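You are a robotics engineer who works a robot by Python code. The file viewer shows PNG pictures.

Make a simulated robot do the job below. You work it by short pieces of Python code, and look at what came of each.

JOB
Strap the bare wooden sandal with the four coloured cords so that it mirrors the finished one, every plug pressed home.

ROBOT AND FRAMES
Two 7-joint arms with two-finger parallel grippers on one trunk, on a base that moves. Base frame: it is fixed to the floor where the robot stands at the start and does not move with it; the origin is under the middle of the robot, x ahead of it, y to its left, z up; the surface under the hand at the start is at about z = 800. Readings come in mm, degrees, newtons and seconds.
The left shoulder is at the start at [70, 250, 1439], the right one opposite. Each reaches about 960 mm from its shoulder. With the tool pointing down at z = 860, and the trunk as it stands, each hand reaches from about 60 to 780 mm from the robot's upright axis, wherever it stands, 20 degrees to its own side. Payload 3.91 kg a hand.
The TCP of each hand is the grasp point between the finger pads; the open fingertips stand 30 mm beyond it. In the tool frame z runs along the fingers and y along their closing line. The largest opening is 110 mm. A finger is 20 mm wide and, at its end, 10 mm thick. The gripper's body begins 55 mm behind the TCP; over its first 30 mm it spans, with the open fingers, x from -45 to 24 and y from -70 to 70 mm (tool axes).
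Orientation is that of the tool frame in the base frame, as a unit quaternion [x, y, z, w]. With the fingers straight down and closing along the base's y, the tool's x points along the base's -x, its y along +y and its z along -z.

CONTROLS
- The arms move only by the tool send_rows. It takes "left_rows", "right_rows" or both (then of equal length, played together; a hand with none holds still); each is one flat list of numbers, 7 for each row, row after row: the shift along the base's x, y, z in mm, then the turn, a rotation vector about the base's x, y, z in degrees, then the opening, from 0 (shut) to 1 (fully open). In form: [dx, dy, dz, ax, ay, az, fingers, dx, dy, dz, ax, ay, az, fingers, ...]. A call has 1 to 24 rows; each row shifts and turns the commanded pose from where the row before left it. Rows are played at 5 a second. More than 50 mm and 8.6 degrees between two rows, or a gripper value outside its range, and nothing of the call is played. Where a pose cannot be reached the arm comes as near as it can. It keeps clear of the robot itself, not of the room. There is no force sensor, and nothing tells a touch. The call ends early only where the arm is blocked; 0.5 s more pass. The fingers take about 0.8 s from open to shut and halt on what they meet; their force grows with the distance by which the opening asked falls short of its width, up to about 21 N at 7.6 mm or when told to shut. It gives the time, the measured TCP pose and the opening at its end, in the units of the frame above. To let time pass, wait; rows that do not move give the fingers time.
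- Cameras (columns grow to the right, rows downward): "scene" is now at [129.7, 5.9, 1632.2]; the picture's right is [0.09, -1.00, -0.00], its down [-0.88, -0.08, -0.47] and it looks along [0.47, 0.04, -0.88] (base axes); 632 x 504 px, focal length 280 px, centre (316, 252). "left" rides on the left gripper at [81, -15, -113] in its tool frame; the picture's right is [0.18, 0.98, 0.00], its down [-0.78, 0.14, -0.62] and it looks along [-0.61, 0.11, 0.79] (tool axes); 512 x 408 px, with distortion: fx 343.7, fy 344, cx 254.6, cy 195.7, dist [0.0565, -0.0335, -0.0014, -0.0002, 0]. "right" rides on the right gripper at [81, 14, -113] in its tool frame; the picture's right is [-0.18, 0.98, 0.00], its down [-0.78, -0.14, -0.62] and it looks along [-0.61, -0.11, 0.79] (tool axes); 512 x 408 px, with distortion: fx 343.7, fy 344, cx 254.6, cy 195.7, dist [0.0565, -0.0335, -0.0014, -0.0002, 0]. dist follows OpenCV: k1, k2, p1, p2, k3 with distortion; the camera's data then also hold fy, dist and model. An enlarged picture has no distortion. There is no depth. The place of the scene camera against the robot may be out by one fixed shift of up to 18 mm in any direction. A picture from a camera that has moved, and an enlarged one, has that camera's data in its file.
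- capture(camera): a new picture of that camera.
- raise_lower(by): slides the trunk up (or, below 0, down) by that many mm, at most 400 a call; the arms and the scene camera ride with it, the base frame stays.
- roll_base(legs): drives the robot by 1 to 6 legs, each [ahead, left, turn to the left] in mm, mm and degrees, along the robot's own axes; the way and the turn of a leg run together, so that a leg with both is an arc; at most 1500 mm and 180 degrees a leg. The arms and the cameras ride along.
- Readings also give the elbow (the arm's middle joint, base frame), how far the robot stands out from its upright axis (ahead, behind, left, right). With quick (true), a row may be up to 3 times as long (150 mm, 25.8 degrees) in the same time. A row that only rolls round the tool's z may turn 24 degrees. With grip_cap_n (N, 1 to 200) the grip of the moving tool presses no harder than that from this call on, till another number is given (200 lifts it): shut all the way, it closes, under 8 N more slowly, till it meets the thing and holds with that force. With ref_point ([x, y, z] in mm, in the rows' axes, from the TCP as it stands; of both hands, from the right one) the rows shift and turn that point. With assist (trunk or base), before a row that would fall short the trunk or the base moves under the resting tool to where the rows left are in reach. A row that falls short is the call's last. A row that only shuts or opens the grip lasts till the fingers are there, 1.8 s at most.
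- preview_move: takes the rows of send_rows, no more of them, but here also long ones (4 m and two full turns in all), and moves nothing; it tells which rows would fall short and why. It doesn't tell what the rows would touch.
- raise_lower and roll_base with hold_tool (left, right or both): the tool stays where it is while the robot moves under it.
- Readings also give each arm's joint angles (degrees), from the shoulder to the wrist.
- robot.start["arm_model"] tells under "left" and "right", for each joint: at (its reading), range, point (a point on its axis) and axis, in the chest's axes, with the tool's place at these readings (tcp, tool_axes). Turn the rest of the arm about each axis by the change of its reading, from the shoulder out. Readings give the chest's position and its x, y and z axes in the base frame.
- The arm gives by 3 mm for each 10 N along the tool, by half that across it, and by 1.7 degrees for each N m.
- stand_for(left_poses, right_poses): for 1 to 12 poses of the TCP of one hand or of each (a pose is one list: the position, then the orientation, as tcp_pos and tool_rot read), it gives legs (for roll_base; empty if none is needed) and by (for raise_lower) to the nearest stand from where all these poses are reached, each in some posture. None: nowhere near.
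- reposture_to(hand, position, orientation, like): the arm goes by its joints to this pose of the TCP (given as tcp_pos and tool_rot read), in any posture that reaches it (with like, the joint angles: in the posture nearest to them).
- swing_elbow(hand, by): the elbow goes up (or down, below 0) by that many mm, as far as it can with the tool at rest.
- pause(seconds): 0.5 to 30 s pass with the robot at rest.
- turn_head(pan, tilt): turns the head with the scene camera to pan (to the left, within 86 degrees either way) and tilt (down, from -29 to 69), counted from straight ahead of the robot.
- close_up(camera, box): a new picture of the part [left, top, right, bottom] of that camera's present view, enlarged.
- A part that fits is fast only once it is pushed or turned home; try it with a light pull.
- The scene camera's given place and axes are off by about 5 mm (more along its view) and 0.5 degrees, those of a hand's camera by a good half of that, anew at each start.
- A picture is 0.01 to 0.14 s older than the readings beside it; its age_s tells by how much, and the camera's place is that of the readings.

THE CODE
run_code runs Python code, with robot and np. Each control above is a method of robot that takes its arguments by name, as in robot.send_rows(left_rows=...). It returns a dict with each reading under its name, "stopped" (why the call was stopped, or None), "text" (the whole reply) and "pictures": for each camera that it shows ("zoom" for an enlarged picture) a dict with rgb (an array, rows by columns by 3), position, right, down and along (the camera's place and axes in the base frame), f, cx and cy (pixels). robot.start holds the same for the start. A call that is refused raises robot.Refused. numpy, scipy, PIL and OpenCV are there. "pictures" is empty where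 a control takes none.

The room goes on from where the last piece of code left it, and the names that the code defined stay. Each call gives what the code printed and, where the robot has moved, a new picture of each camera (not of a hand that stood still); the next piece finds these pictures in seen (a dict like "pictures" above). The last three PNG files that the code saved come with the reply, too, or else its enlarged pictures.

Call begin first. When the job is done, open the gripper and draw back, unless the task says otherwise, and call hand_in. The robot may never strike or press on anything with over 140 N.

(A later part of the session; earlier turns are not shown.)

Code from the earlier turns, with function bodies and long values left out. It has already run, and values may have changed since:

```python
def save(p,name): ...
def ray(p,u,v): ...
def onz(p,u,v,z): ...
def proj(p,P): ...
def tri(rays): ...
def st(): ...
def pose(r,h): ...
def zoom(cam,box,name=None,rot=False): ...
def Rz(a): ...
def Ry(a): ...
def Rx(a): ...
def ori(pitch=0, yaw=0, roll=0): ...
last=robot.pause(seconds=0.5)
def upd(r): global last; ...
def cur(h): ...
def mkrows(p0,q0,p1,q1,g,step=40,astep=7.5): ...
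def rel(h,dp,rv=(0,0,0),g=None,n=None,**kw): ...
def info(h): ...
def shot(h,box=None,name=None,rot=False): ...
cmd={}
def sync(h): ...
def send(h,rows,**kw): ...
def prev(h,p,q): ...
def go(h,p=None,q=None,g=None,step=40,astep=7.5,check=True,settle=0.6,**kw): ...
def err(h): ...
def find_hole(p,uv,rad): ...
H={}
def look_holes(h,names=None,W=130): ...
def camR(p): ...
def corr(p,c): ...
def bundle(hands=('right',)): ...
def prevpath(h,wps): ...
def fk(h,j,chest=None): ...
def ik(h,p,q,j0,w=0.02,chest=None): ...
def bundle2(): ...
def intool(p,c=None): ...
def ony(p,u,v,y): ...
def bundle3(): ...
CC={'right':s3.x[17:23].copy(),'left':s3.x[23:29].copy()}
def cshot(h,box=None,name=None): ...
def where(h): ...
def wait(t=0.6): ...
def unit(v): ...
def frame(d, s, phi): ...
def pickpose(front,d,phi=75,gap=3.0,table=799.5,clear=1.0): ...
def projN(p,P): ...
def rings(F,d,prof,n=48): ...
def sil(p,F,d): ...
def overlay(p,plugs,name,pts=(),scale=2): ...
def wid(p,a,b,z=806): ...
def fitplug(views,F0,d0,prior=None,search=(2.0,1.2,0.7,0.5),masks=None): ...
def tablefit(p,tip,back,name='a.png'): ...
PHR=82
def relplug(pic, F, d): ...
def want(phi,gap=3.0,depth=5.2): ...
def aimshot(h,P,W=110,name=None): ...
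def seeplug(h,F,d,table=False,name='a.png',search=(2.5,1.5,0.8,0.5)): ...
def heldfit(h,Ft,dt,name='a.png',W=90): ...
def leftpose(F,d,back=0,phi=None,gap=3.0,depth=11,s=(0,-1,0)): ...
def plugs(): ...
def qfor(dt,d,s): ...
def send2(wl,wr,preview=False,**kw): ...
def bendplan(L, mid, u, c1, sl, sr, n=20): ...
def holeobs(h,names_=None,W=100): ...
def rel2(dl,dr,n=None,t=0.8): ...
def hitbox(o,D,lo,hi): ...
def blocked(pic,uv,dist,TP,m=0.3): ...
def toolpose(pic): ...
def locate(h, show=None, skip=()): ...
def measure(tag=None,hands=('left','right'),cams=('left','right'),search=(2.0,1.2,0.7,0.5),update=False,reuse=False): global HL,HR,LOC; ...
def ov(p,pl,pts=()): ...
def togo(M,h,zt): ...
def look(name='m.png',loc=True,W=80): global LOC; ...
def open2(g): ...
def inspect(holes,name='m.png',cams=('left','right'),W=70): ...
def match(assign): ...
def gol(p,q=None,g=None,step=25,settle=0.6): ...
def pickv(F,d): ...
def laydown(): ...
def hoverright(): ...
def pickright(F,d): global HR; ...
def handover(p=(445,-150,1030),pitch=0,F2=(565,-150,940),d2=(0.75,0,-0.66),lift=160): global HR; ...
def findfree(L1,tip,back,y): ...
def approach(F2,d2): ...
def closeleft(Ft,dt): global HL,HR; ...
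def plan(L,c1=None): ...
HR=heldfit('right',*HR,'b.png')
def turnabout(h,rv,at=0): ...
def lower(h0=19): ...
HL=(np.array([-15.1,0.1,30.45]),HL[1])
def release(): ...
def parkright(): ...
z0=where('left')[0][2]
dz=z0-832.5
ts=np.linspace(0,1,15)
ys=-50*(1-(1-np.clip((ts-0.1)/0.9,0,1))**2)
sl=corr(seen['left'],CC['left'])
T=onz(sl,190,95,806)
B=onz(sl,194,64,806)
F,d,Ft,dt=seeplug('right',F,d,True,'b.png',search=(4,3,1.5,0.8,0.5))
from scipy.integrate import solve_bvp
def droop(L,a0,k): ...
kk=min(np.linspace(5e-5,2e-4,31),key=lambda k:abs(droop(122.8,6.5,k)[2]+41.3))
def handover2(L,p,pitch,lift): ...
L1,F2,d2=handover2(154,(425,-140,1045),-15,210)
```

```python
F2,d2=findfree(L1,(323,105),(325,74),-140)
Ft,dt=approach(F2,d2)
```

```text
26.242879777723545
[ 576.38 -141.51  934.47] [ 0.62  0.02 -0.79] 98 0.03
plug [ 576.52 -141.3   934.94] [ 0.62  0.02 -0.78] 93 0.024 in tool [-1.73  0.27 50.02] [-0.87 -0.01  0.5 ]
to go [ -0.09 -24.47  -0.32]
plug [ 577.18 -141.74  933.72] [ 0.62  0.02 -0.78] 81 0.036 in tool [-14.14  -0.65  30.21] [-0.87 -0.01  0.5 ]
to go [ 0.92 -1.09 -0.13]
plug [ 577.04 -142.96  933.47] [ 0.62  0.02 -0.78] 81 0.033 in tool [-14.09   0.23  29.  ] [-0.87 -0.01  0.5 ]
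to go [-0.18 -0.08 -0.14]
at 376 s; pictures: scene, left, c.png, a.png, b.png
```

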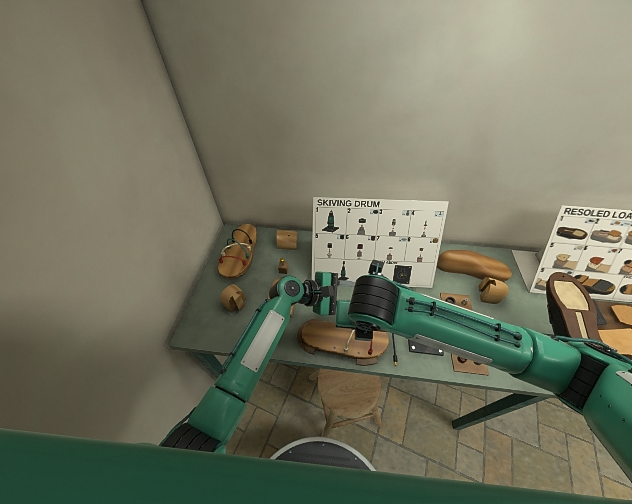

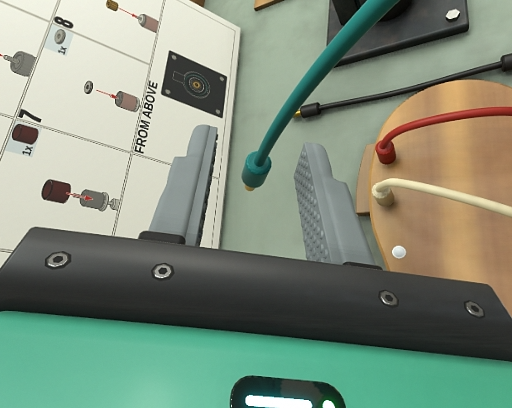

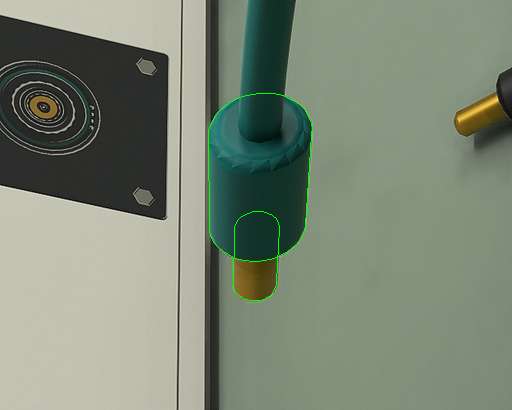

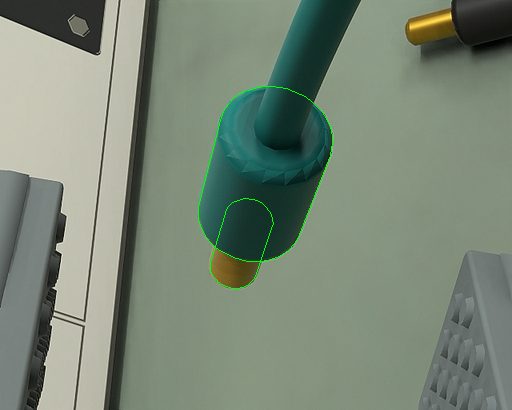

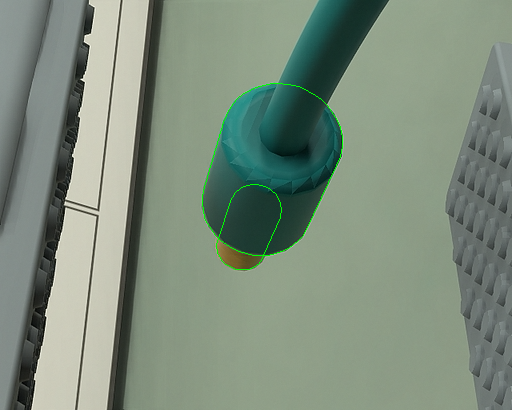

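```python
Lt=closeleft(Ft,dt)
TGT={'left':'f3','right':'n2'}
def plan(L,hgt=68):
    a,b=H[TGT['left']],H[TGT['right']]; u=unit(a-b); mid=(a+b)/2+[0,0,30+hgt]; D=np.linalg.norm(a-b); print('span',D)
    c1=min(D,(D+L*2/np.pi)/2)
    wl,wr=bendplan(L,mid,u,c1,np.cross(u,[0,0,1]),u,n=22); print(send2(wl,wr,True))
    ex=lambda w:w[1::2]+[(w[-1][0]+[0,0,-k],w[-1][1]) for k in(40,hgt+17)]
    print(send2(ex(wl),ex(wr),True)); return wl,wr
wl,wr=plan(Lt)
```

```text
left [ 561.4 -124.3  956. ] z [0.313, -0.858, -0.407] w 10.8 j [8.0, -1.4, -17.4, 83.3, 61.0, -56.7, 66.2] el [144.2, 150.0, 1047.7] out [600.0, 290.0, 310.0, 490.0] chest [5.1, -83.9, 1438.9]
held left [-14.3    0.04  28.79] [-0.866, -0.004, 0.5] 64 0.036
held right [-14.4   -0.17  28.76] [-0.994, -0.017, 0.107] 93 0.056
L 159.2708427495139
span 91.98091992112897
c0 148.78066651897828 th0 36.40613747511973 end [ 517.71 -109.45  934.65] [ 413.68 -171.24  922.58]
every row is in reach
every row is in reach
at 377 s; pictures: scene, left, b.png, c.png
```

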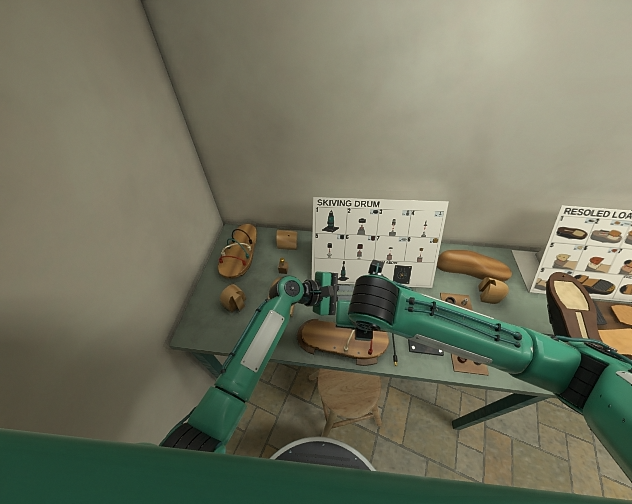

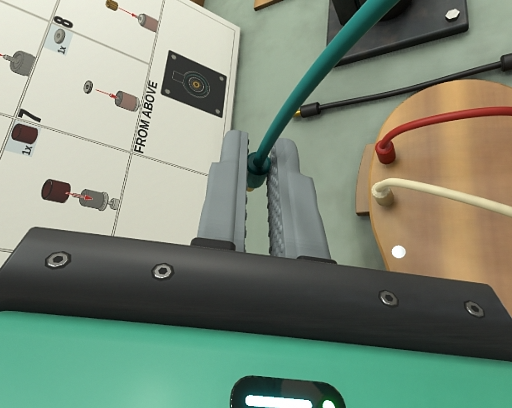

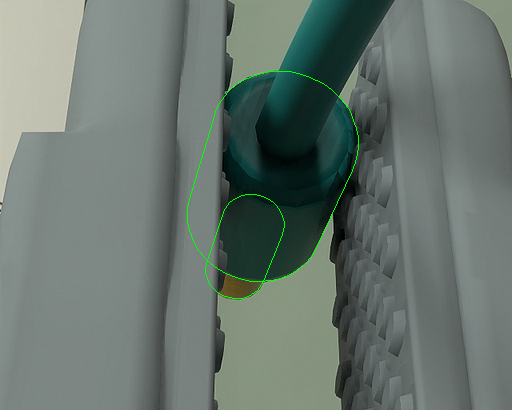

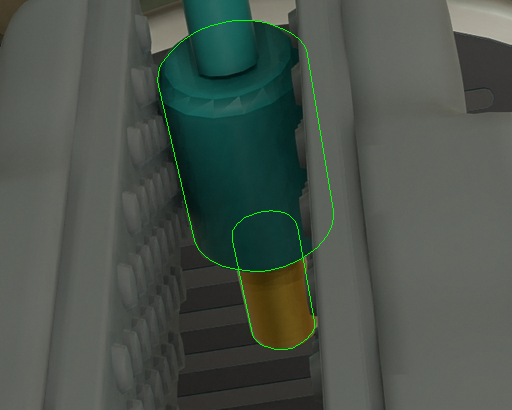

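```python
send2(wl[:11],wr[:11]); print(last['stands out'])
send2(wl[11:],wr[11:]); wait(1.0); info('left'); info('right')
HL=heldfit('left',*HL,'a.png'); HR=heldfit('right',*HR,'b.png'); print(plugs())
lower(45)
shot('scene',[300,290,420,386],'c.png');
```

```text
[583.0, 290.0, 312.0, 547.0]
left [ 517.4 -112.1  934.3] z [0.329, -0.803, -0.497] w 10.8 j [-0.1, -7.6, -10.3, 89.7, 47.9, -62.6, 108.6] el [91.2, 110.5, 1044.6] out [556.0, 290.0, 315.0, 551.0] chest [3.0, -84.8, 1439.5]
right [ 415.3 -172.2  924. ] z [0.918, 0.381, -0.109] w 10.8 j [21.7, 37.4, -93.8, 99.2, -76.9, -60.6, -62.2] el [189.5, -561.0, 1133.5] out [556.0, 290.0, 315.0, 551.0] chest [3.0, -84.8, 1439.5]
held left [-14.36  -0.02  28.84] [-0.866, -0.007, 0.5] 60 0.033
held right [-14.22  -0.21  28.52] [-0.995, -0.003, 0.102] 97 0.04
[(array([ 524.42, -128.41,  907.05]), array([ 0.01, -0.  , -1.  ])), (array([ 439.05, -162.37,  906.27]), array([-0.01, -0.  , -1.  ]))]
right [ 416.2 -173.   888.8] z [0.918, 0.381, -0.106] w 10.8 j [20.6, 34.7, -94.1, 92.2, -80.0, -60.6, -57.2] el [190.3, -545.5, 1121.1] out [559.0, 290.0, 315.0, 537.0] chest [3.0, -84.7, 1439.5]
at 386 s; pictures: scene, right, left, a.png, b.png, c.png
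```

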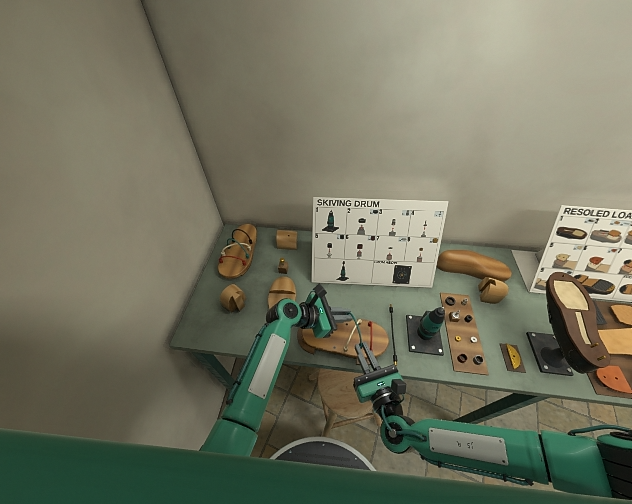

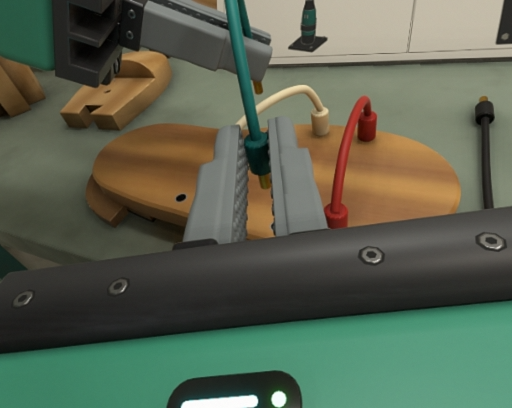

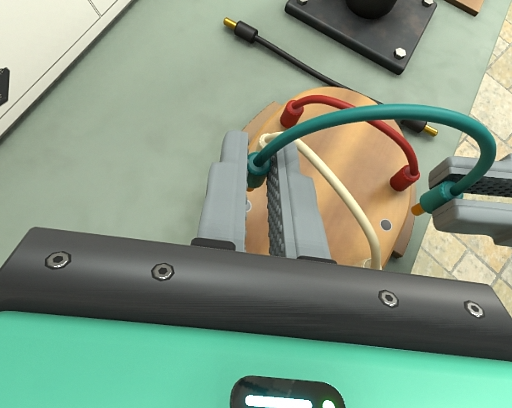

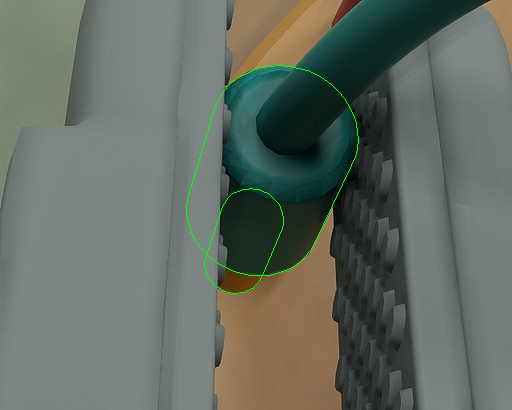

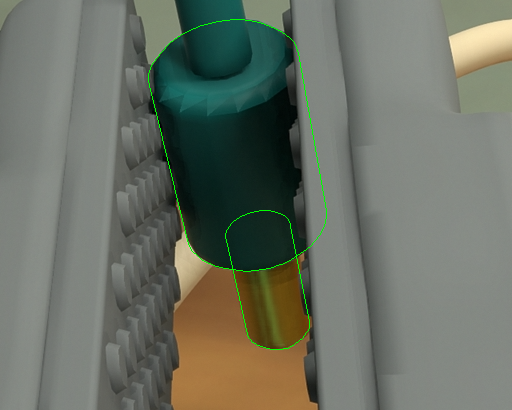

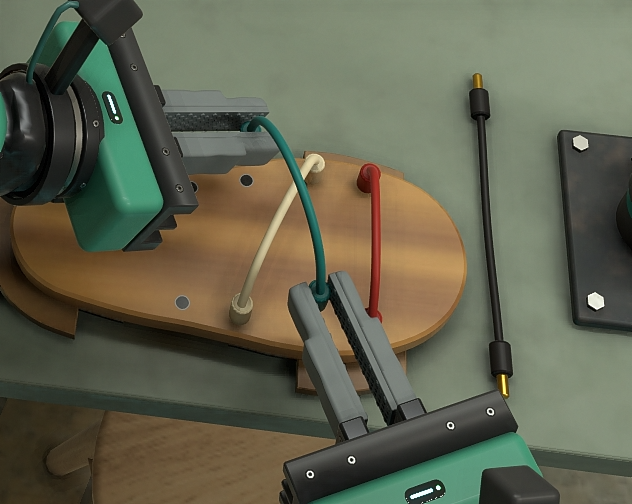

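```python
lower(18)
Mz=measure()
```

```text
right [ 415.8 -170.9  863.6] z [0.918, 0.381, -0.109] w 10.8 j [20.0, 32.4, -94.4, 86.9, -82.1, -60.8, -53.6] el [190.2, -530.8, 1114.7] out [557.0, 290.0, 315.0, 524.0] chest [3.0, -84.7, 1439.5]
loc left [-0.56  1.11  0.13 -0.08 -0.03  0.3 ] {'n2': 26, 'f3': 10}
loc right [-2.44 -0.02  1.06  0.12  0.31  0.17] {'n2': 16, 'n4': 36, 'f3': 36, 'f4': 18}
left tip-hole [-0.45  1.45  5.09] own [-0.41  1.69  5.07] d [0.004, -0.01, -1.0] 70 0.034 in tool [-14.3    0.02  28.89]
right tip-hole [-0.2   2.94  5.95] own [-0.88  2.51  6.17] d [0.018, 0.02, -1.0] 115 0.055 in tool [-14.4   -0.19  28.94]
at 388 s; pictures: scene, right, left, m.png
```

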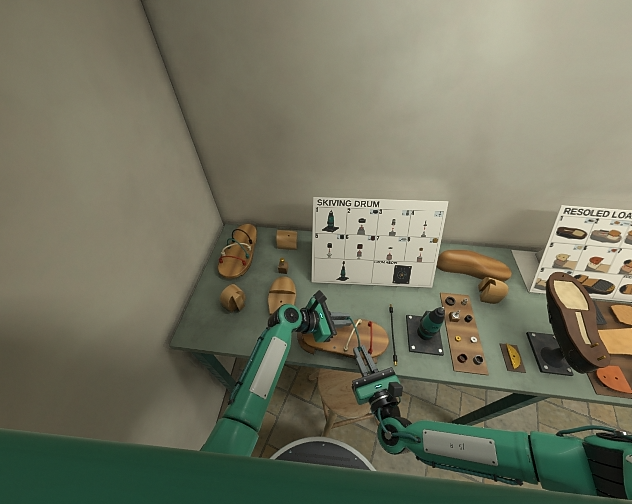

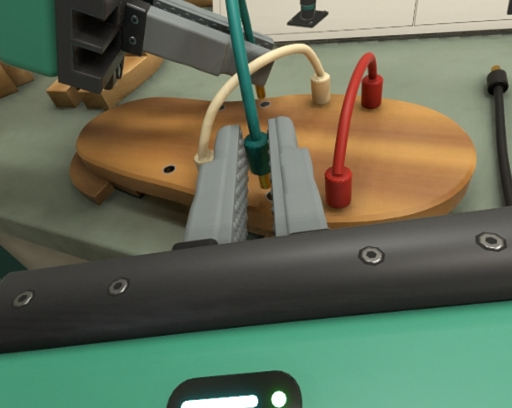

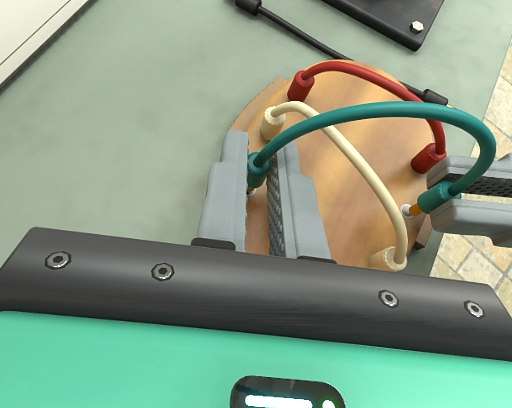

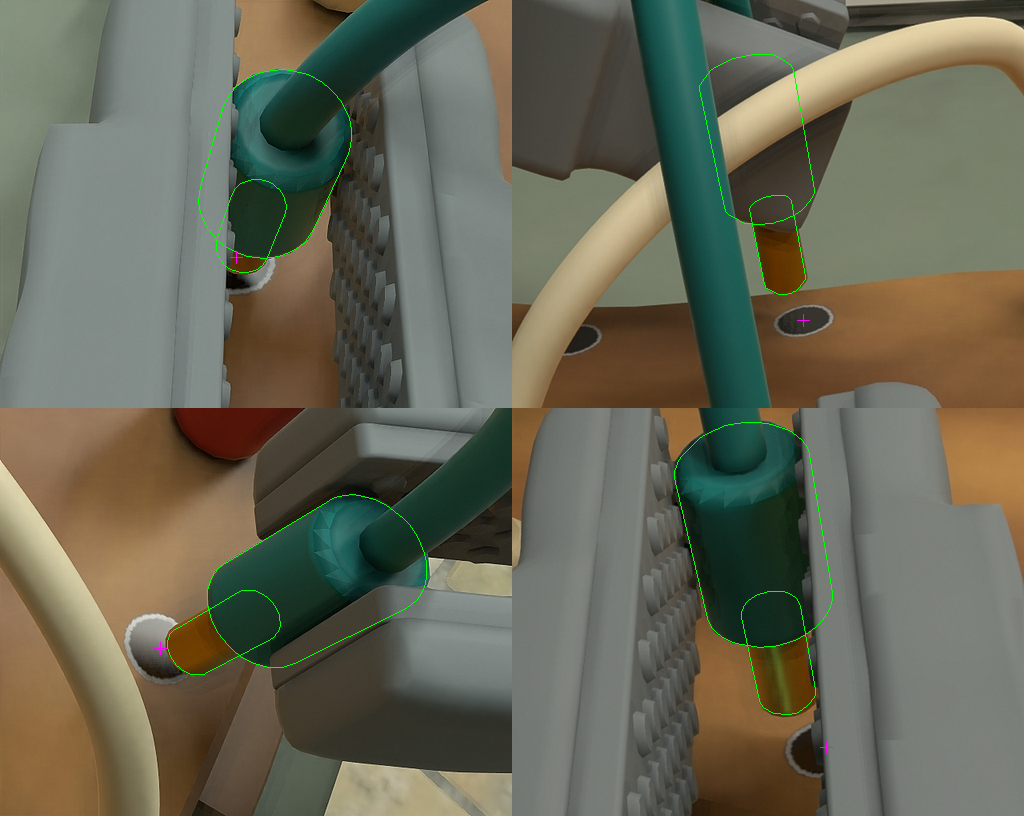

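```python
def centre(Mz,nmax=3):
    for i in range(nmax):
        a,b=togo(Mz,'left',1.8),togo(Mz,'right',1.8)
        if i and max(np.linalg.norm(a[:2]),np.linalg.norm(b[:2]))<0.65: break
        rel2(a*0.85,b*0.85,n=3)
        Mz=measure()
    return Mz
Mz=centre(Mz)
```

```text
loc left [ 0.29  1.61 -1.43 -0.1   0.04  0.33] {'n2': 20, 'f3': 9}
loc right [-2.91  0.32  1.06  0.02  0.39  0.31] {'n2': 13, 'n4': 36, 'f3': 31, 'f4': 27}
left tip-hole [-0.74  0.85  2.45] own [-0.66  1.25  2.81] d [0.001, -0.008, -1.0] 73 0.033 in tool [-14.55   0.07  29.23]
right tip-hole [0.39 1.14 1.28] own [-0.12  0.76  1.47] d [0.011, 0.018, -1.0] 113 0.073 in tool [-14.37  -0.21  28.86]
loc left [-1.35  1.22 -1.47 -0.08 -0.01  0.3 ] {'n2': 21, 'f3': 11}
loc right [-2.41  0.19  0.9   0.13  0.32  0.29] {'n2': 19, 'n4': 36, 'f3': 19, 'f4': 27}
left tip-hole [0.15 0.27 1.47] own [0.2  0.43 1.65] d [0.003, -0.0, -1.0] 73 0.039 in tool [-14.46   0.02  29.02]
right tip-hole [ 0.94 -0.43  2.15] own [ 0.37 -0.88  2.43] d [0.01, 0.017, -1.0] 114 0.072 in tool [-14.46  -0.24  28.96]
loc left [-1.32  1.27 -1.36 -0.07 -0.02  0.29] {'n2': 22, 'f3': 11}
loc right [-3.19  0.34  1.26  0.11  0.3   0.16] {'n2': 15, 'n4': 36, 'f3': 23, 'f4': 28}
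left tip-hole [0.1  0.15 1.52] own [0.2  0.42 1.54] d [0.002, -0.01, -1.0] 71 0.034 in tool [-14.33   0.04  28.92]
right tip-hole [-0.92 -0.39  1.67] own [-1.52 -0.8   2.  ] d [0.009, 0.013, -1.0] 115 0.07 in tool [-14.5   -0.25  29.01]
at 393 s; pictures: scene, right, left, m.png
```

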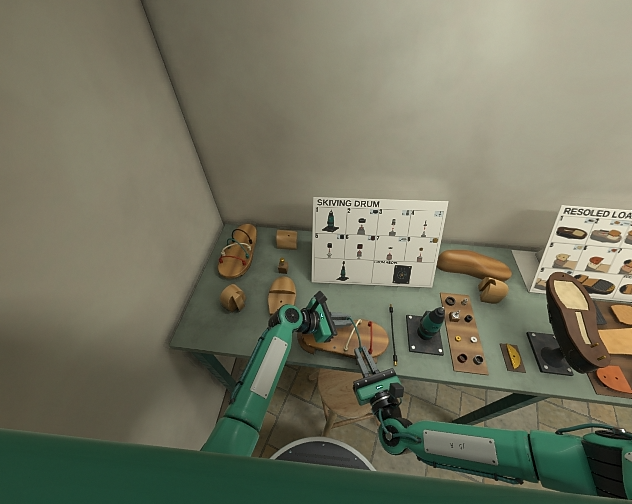

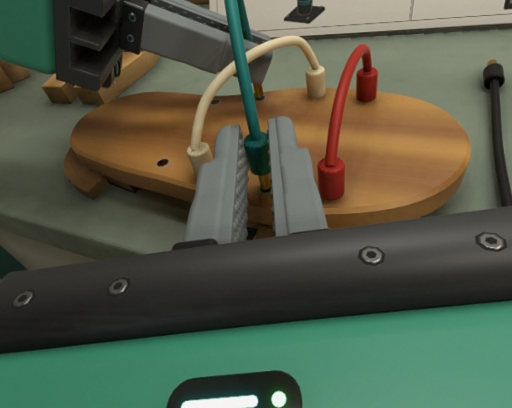

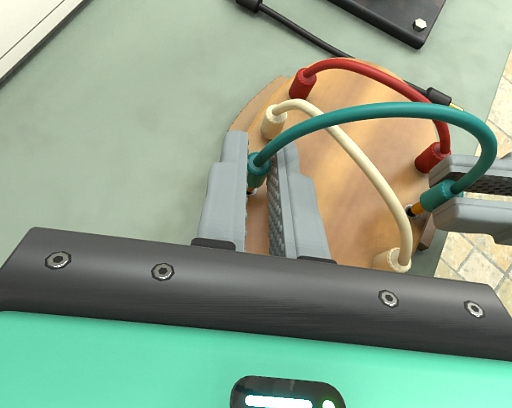

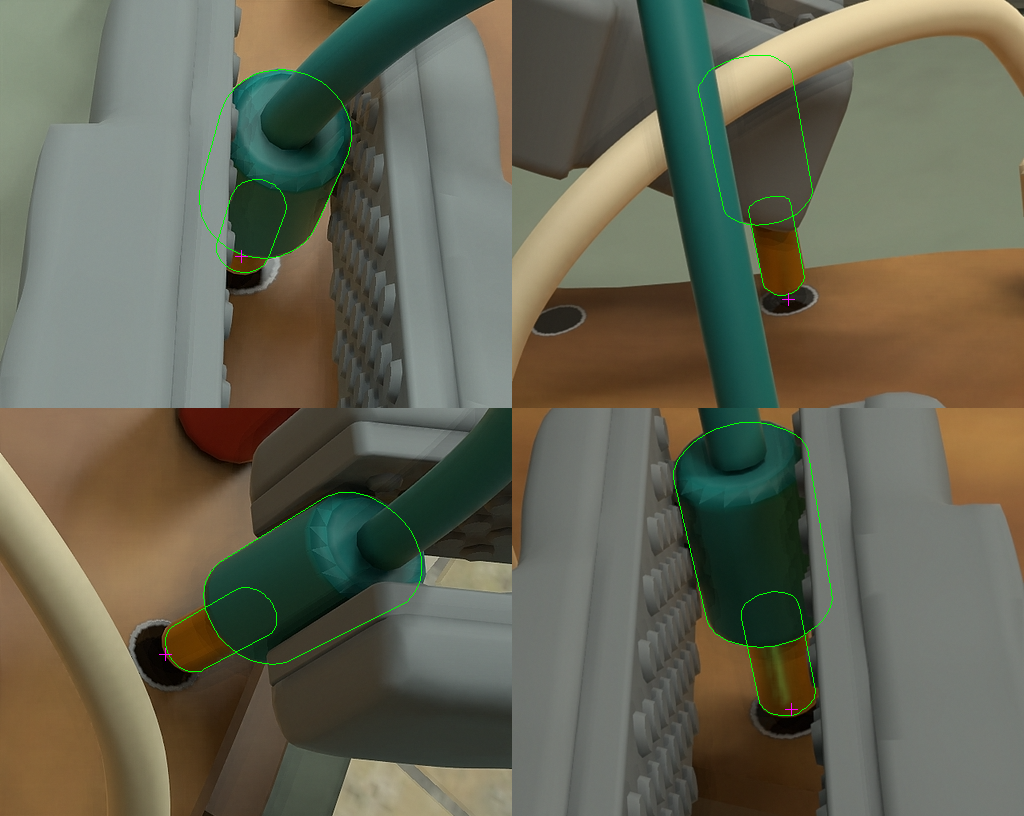

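```python
rel2([0,0,0],[0.45,0.2,0],n=1,t=0.6)
Mz=measure(hands=('right',))
rel2([0,0,-3.5],[0,0,-3.5],n=4,t=0.5); look('a.png')
```

```text
loc left [-1.37  1.24 -1.42 -0.08 -0.02  0.3 ] {'n2': 20, 'f3': 11}
loc right [-2.39  0.52  0.77  0.16  0.33  0.24] {'n2': 14, 'n4': 34, 'f3': 23, 'f4': 27}
right tip-hole [-0.09  0.01  1.81] own [-0.71 -0.45  2.14] d [0.01, 0.016, -1.0] 114 0.076 in tool [-14.5   -0.25  29.02]
left front-hole [ 0.24 -0.07  9.88] w 10.8
right front-hole [-0.85 -0.47 10.64] w 10.8
at 396 s; pictures: scene, right, left, m.png, a.png
```

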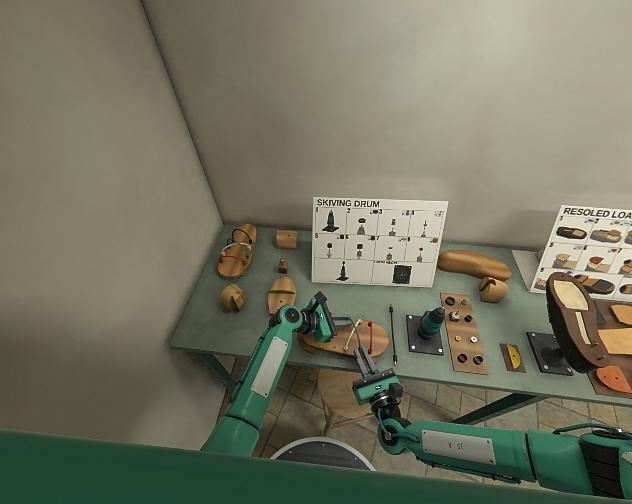

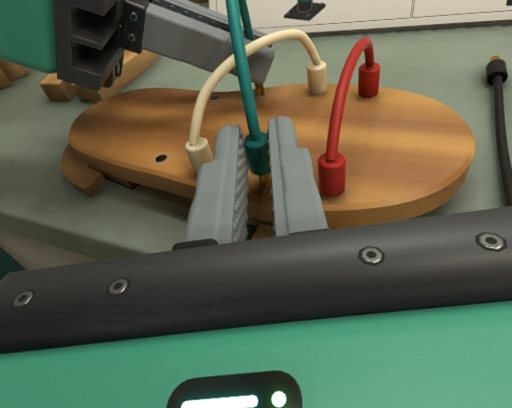

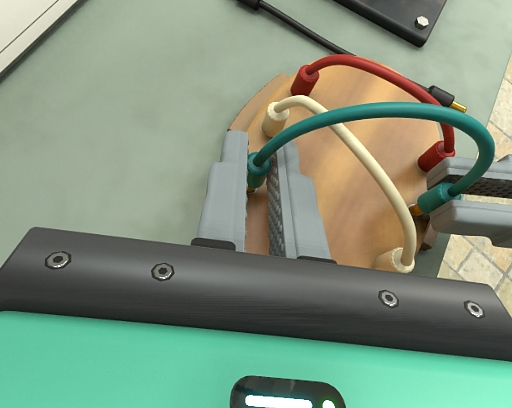

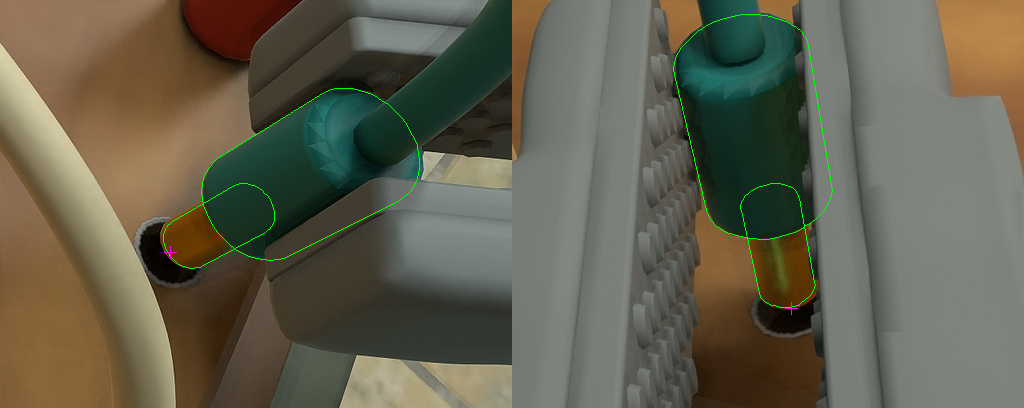

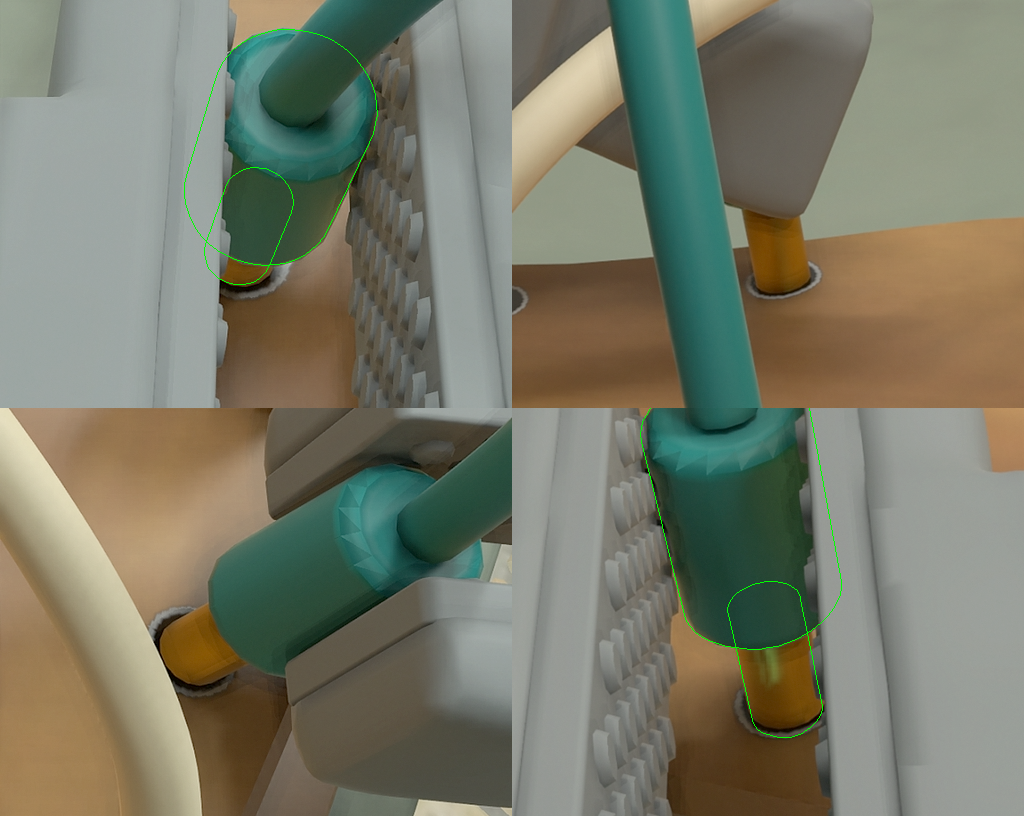

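```python
rel2([0,0,-6],[0,0,-6],n=6); look('a.png')
rel2([0,0,-8.5],[0,0,-9],n=8); look('b.png'); print(err('left'),err('right'))
```

```text
left front-hole [ 0.08 -2.59  6.21] w 10.8
right front-hole [-0.96 -0.67  6.24] w 10.8
left front-hole [ 0.52 -3.1  -0.23] w 10.8
right front-hole [-0.83 -0.62  0.17] w 10.8
(array([ 1.9, -2.9,  3.6]), [-0.31, -0.38, -0.13]) (array([ 1.6, -0.5,  5.5]), [0.84, -0.32, -0.16])
at 401 s; pictures: scene, right, left, a.png, b.png
```

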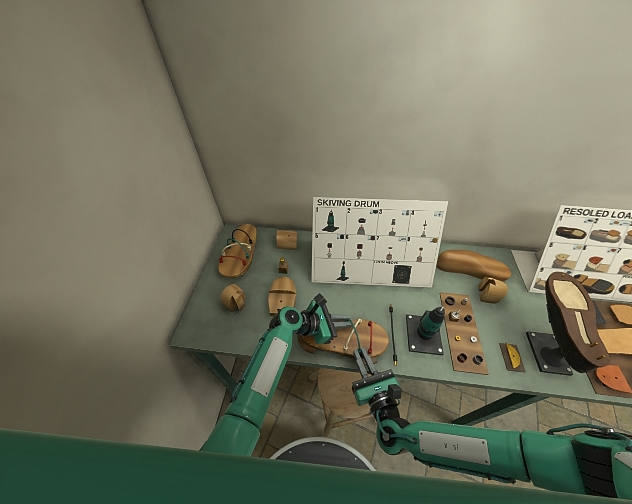

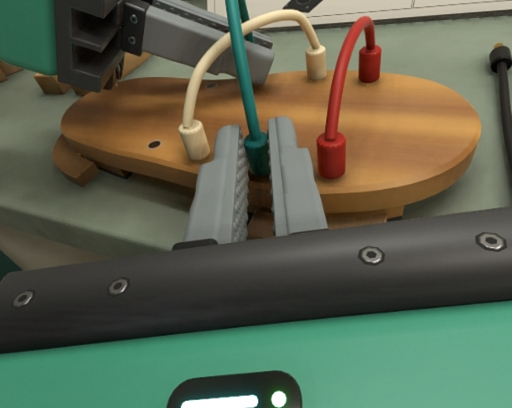

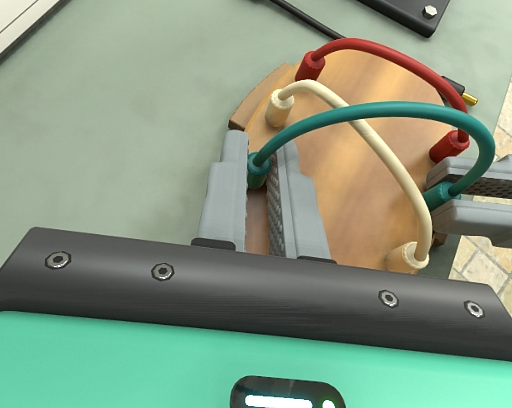

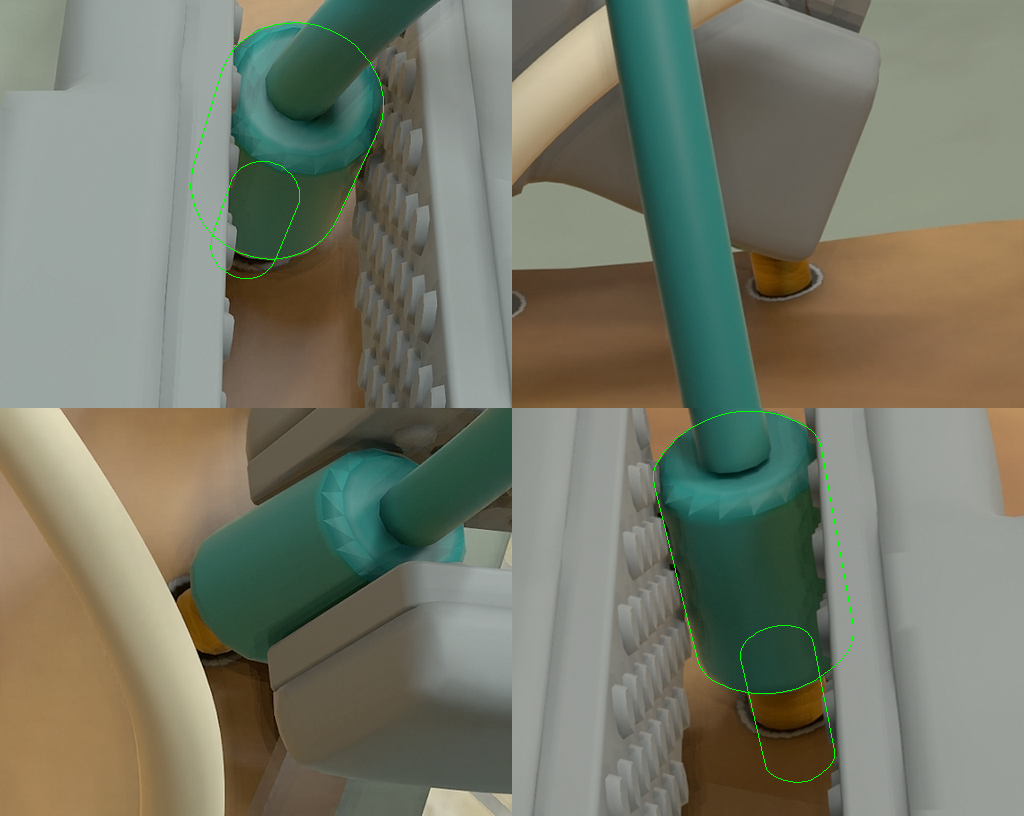

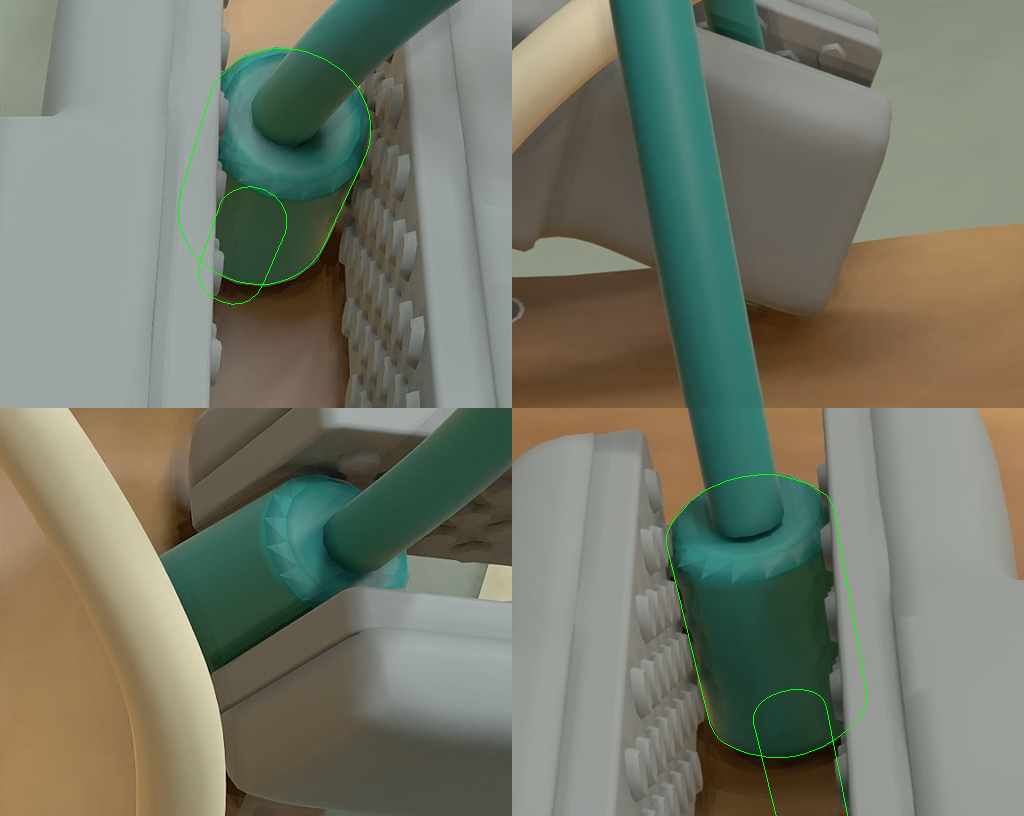

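```python
rel2([0,0,-2.5],[0,0,-1.5],n=2); release()
inspect(['f3','n2'])
```

```text
left [-0.16  1.47 -0.02 -0.06 -0.01 -0.  ] {'f4': 36}
right [-0.87  0.61 -0.3  -0.04 -0.06 -0.11] {'n4': 36, 'f4': 36}
f3 front-hole [ 0.05  0.05 -0.22] tilt [-0. -0.] 141 0.041 2
n2 front-hole [-0.07 -0.25 -0.27] tilt [0.5 0.2] 152 0.047 2
at 409 s; pictures: scene, right, left, m.png
```

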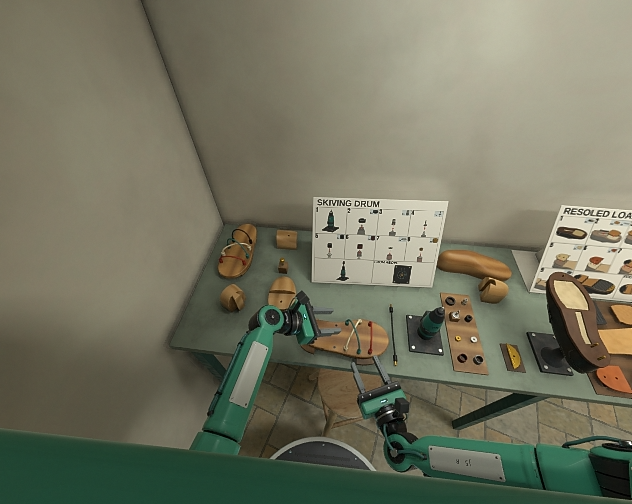

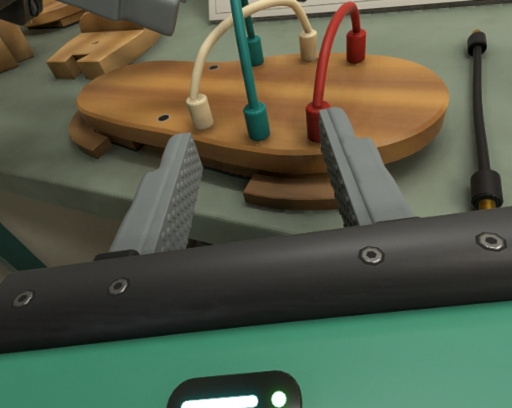

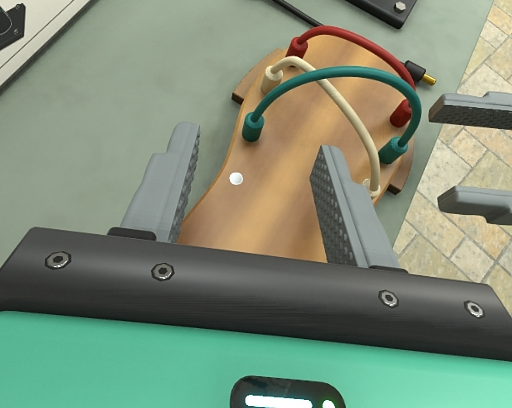

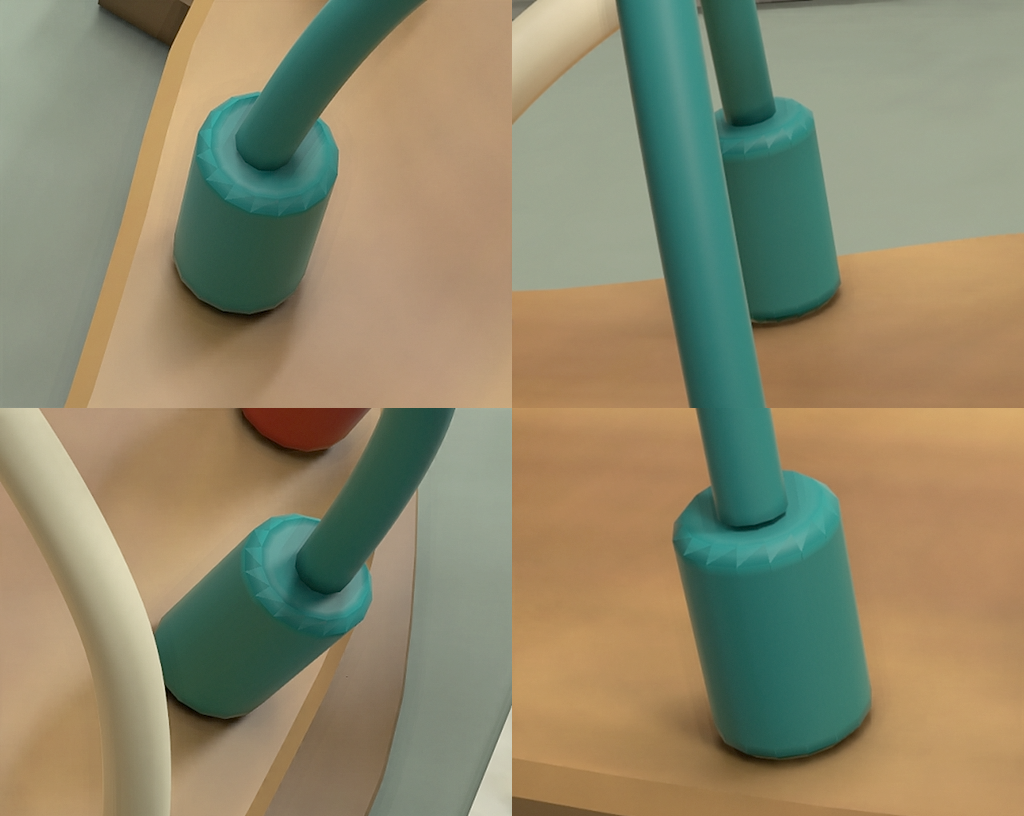

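```python
rel('left',[-5,30,70])
gol([540,70,990],ori(-45,90),settle=0); info('left')
go('right',cmd['right'][0]+[-5,-10,120],settle=0)
p,q=pickpose([432,-272,806],[-1,0,0],PHR,table=800); print(p)
go('right',[430,-260,1010],ori(20,0,180),g=0.25,settle=0); info('right')
go('right',p+[0,0,150],q,settle=0.5); info('right')
shot('scene',[340,270,480,382],'b.png');
```

```text
left [540.   67.1 989.4] z [0.003, -0.71, -0.704] w 55.1 j [12.7, 13.0, -8.5, 91.9, 59.3, -92.3, 105.4] el [176.7, 254.7, 1063.7] out [596.0, 290.0, 403.0, 530.0] chest [3.6, -83.4, 1438.8]
[ 449.08 -272.    832.1 ]
right [ 433.6 -261.2 1009.1] z [0.343, 0.007, -0.939] w 27.8 j [41.4, 47.6, -80.6, 124.9, 28.4, -81.1, -101.5] el [261.9, -617.3, 1230.6] out [597.0, 290.0, 403.0, 606.0] chest [5.0, -83.0, 1440.9]
right [ 450.1 -273.8  983.6] z [-0.14, 0.004, -0.99] w 27.8 j [46.5, 43.1, -77.3, 107.6, 62.0, -85.7, -117.2] el [293.3, -590.9, 1232.8] out [597.0, 290.0, 403.0, 586.0] chest [4.9, -83.1, 1440.9]
at 418 s; pictures: scene, right, left, b.png
```

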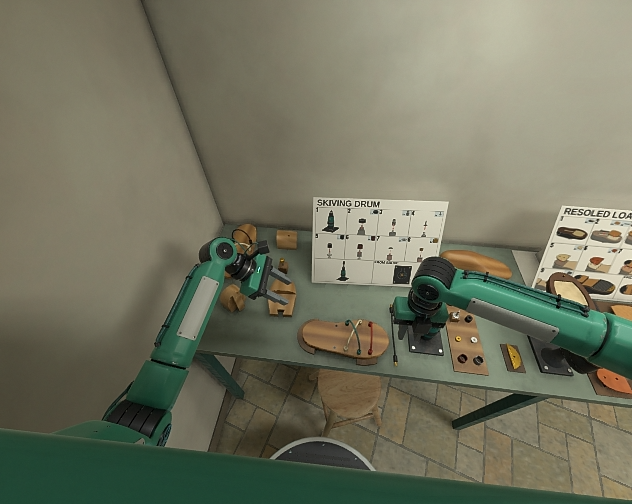

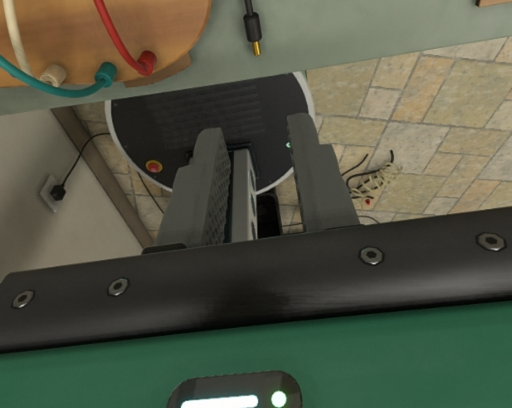

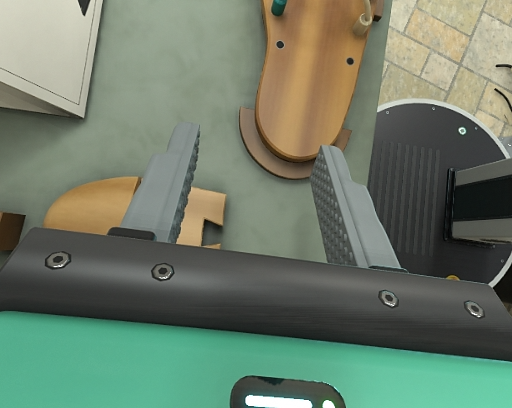

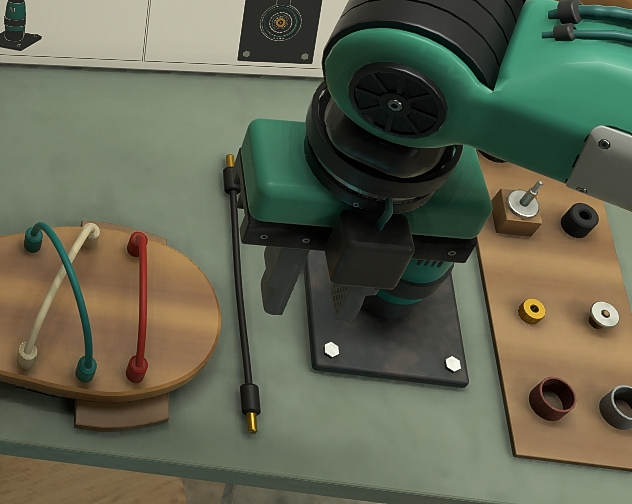

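```python
go('right',p+[0,0,35],q,step=20,settle=1); info('right')
F,d,Ft,dt=seeplug('right',np.array([433,-272,806.]),np.array([-1,0,0.]),True,'a.png',search=(4,3,1.5,0.8,0.5))
shot('scene',[340,270,480,382],'b.png');
```

```text
right [ 451.1 -273.1  868.7] z [-0.144, 0.004, -0.99] w 27.8 j [40.2, 37.6, -80.8, 92.8, 56.0, -75.0, -122.7] el [282.5, -559.1, 1190.6] out [597.0, 290.0, 403.0, 557.0] chest [4.7, -83.0, 1440.9]
plug [ 432.34 -273.51  805.76] [-1.    0.    0.01] 122 0.022 in tool [-9.24  0.13 63.76] [-0.99  0.    0.13]
at 421 s; pictures: scene, right, a.png, b.png
```

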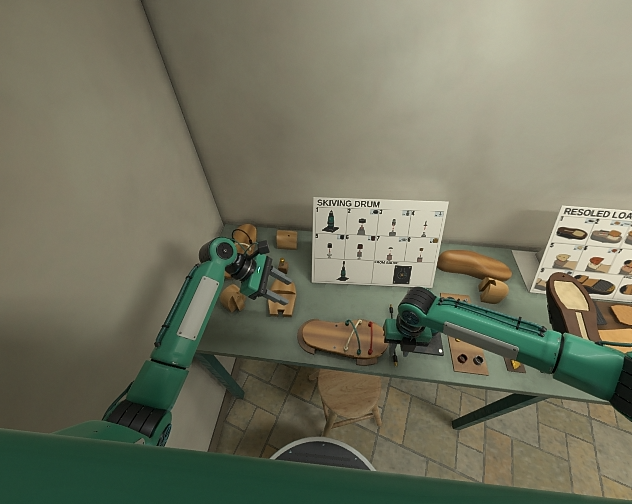

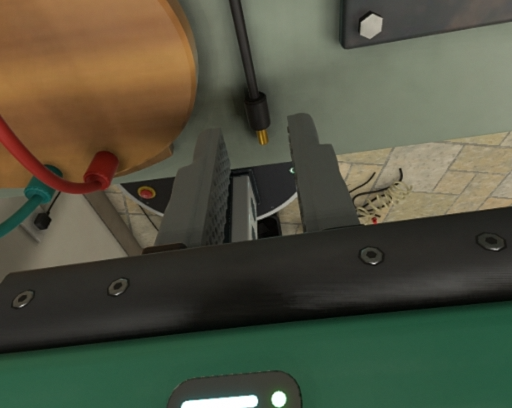

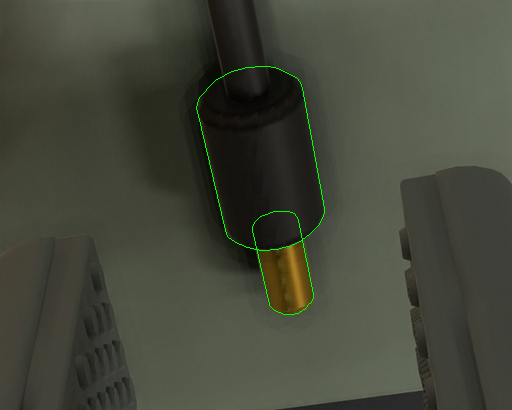

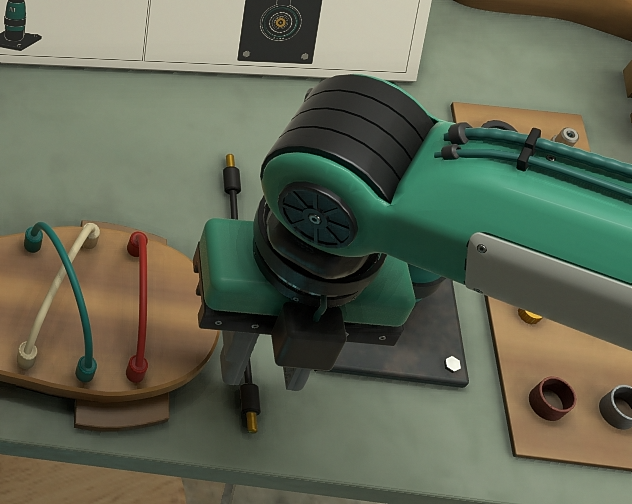

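```python
pickright(F,d)
L1,F2,d2=handover2(138,(425,-100,1050),-12,215)
```

```text
plug [ 431.23 -272.76  804.78] [-1.   -0.    0.01] 119 0.03 in tool [-11.75  -0.3   38.71] [-0.99  0.01  0.13]
to go [ -0.3    0.3  -11.04]
plug [ 431.3  -272.86  805.09] [-1.    0.    0.01] 113 0.029 in tool [-13.71  -0.93  27.62] [-0.99  0.    0.13]
to go [-0.7   0.93  0.22] [ 449.51 -273.58  830.67]
plug [ 431.53 -273.35  806.14] [-1.    0.    0.01] 113 0.033 in tool [-13.03   0.3   27.89] [-0.99  0.    0.13]
to go [-0.06 -0.3  -0.14]
right [ 449.8 -273.7  831.9] z [-0.142, 0.004, -0.99] w 10.8 j [38.3, 35.4, -81.6, 87.4, 54.8, -71.4, -124.6] el [281.0, -548.1, 1177.5] out [597.0, 290.0, 403.0, 544.0] chest [4.7, -83.0, 1440.9]
held right [-12.42  -0.05  27.31] [-0.992, -0.004, 0.124] 93 0.034
expect [571.1  -99.95 966.44] [ 0.74  0.   -0.67]
right [ 426.8 -101.  1053.7] z [0.207, 0.003, -0.978] w 10.8 j [50.5, 22.7, -82.7, 116.9, 41.4, -97.2, -92.2] el [362.1, -469.8, 1201.9] out [597.0, 290.0, 403.0, 453.0] chest [4.2, -82.7, 1440.1]
held right [-13.28  -0.2   28.54] [-0.994, -0.004, 0.105] 99 0.063
left [553.1 -22.5 985. ] z [0.373, -0.864, -0.337] w 39.1 j [3.1, 2.8, -6.6, 91.6, 68.7, -63.4, 53.5] el [112.1, 183.9, 1042.5] out [591.0, 290.0, 324.0, 454.0] chest [5.1, -83.5, 1439.6]
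at 439 s; pictures: scene, right, left, a.png, c.png, b.png
```

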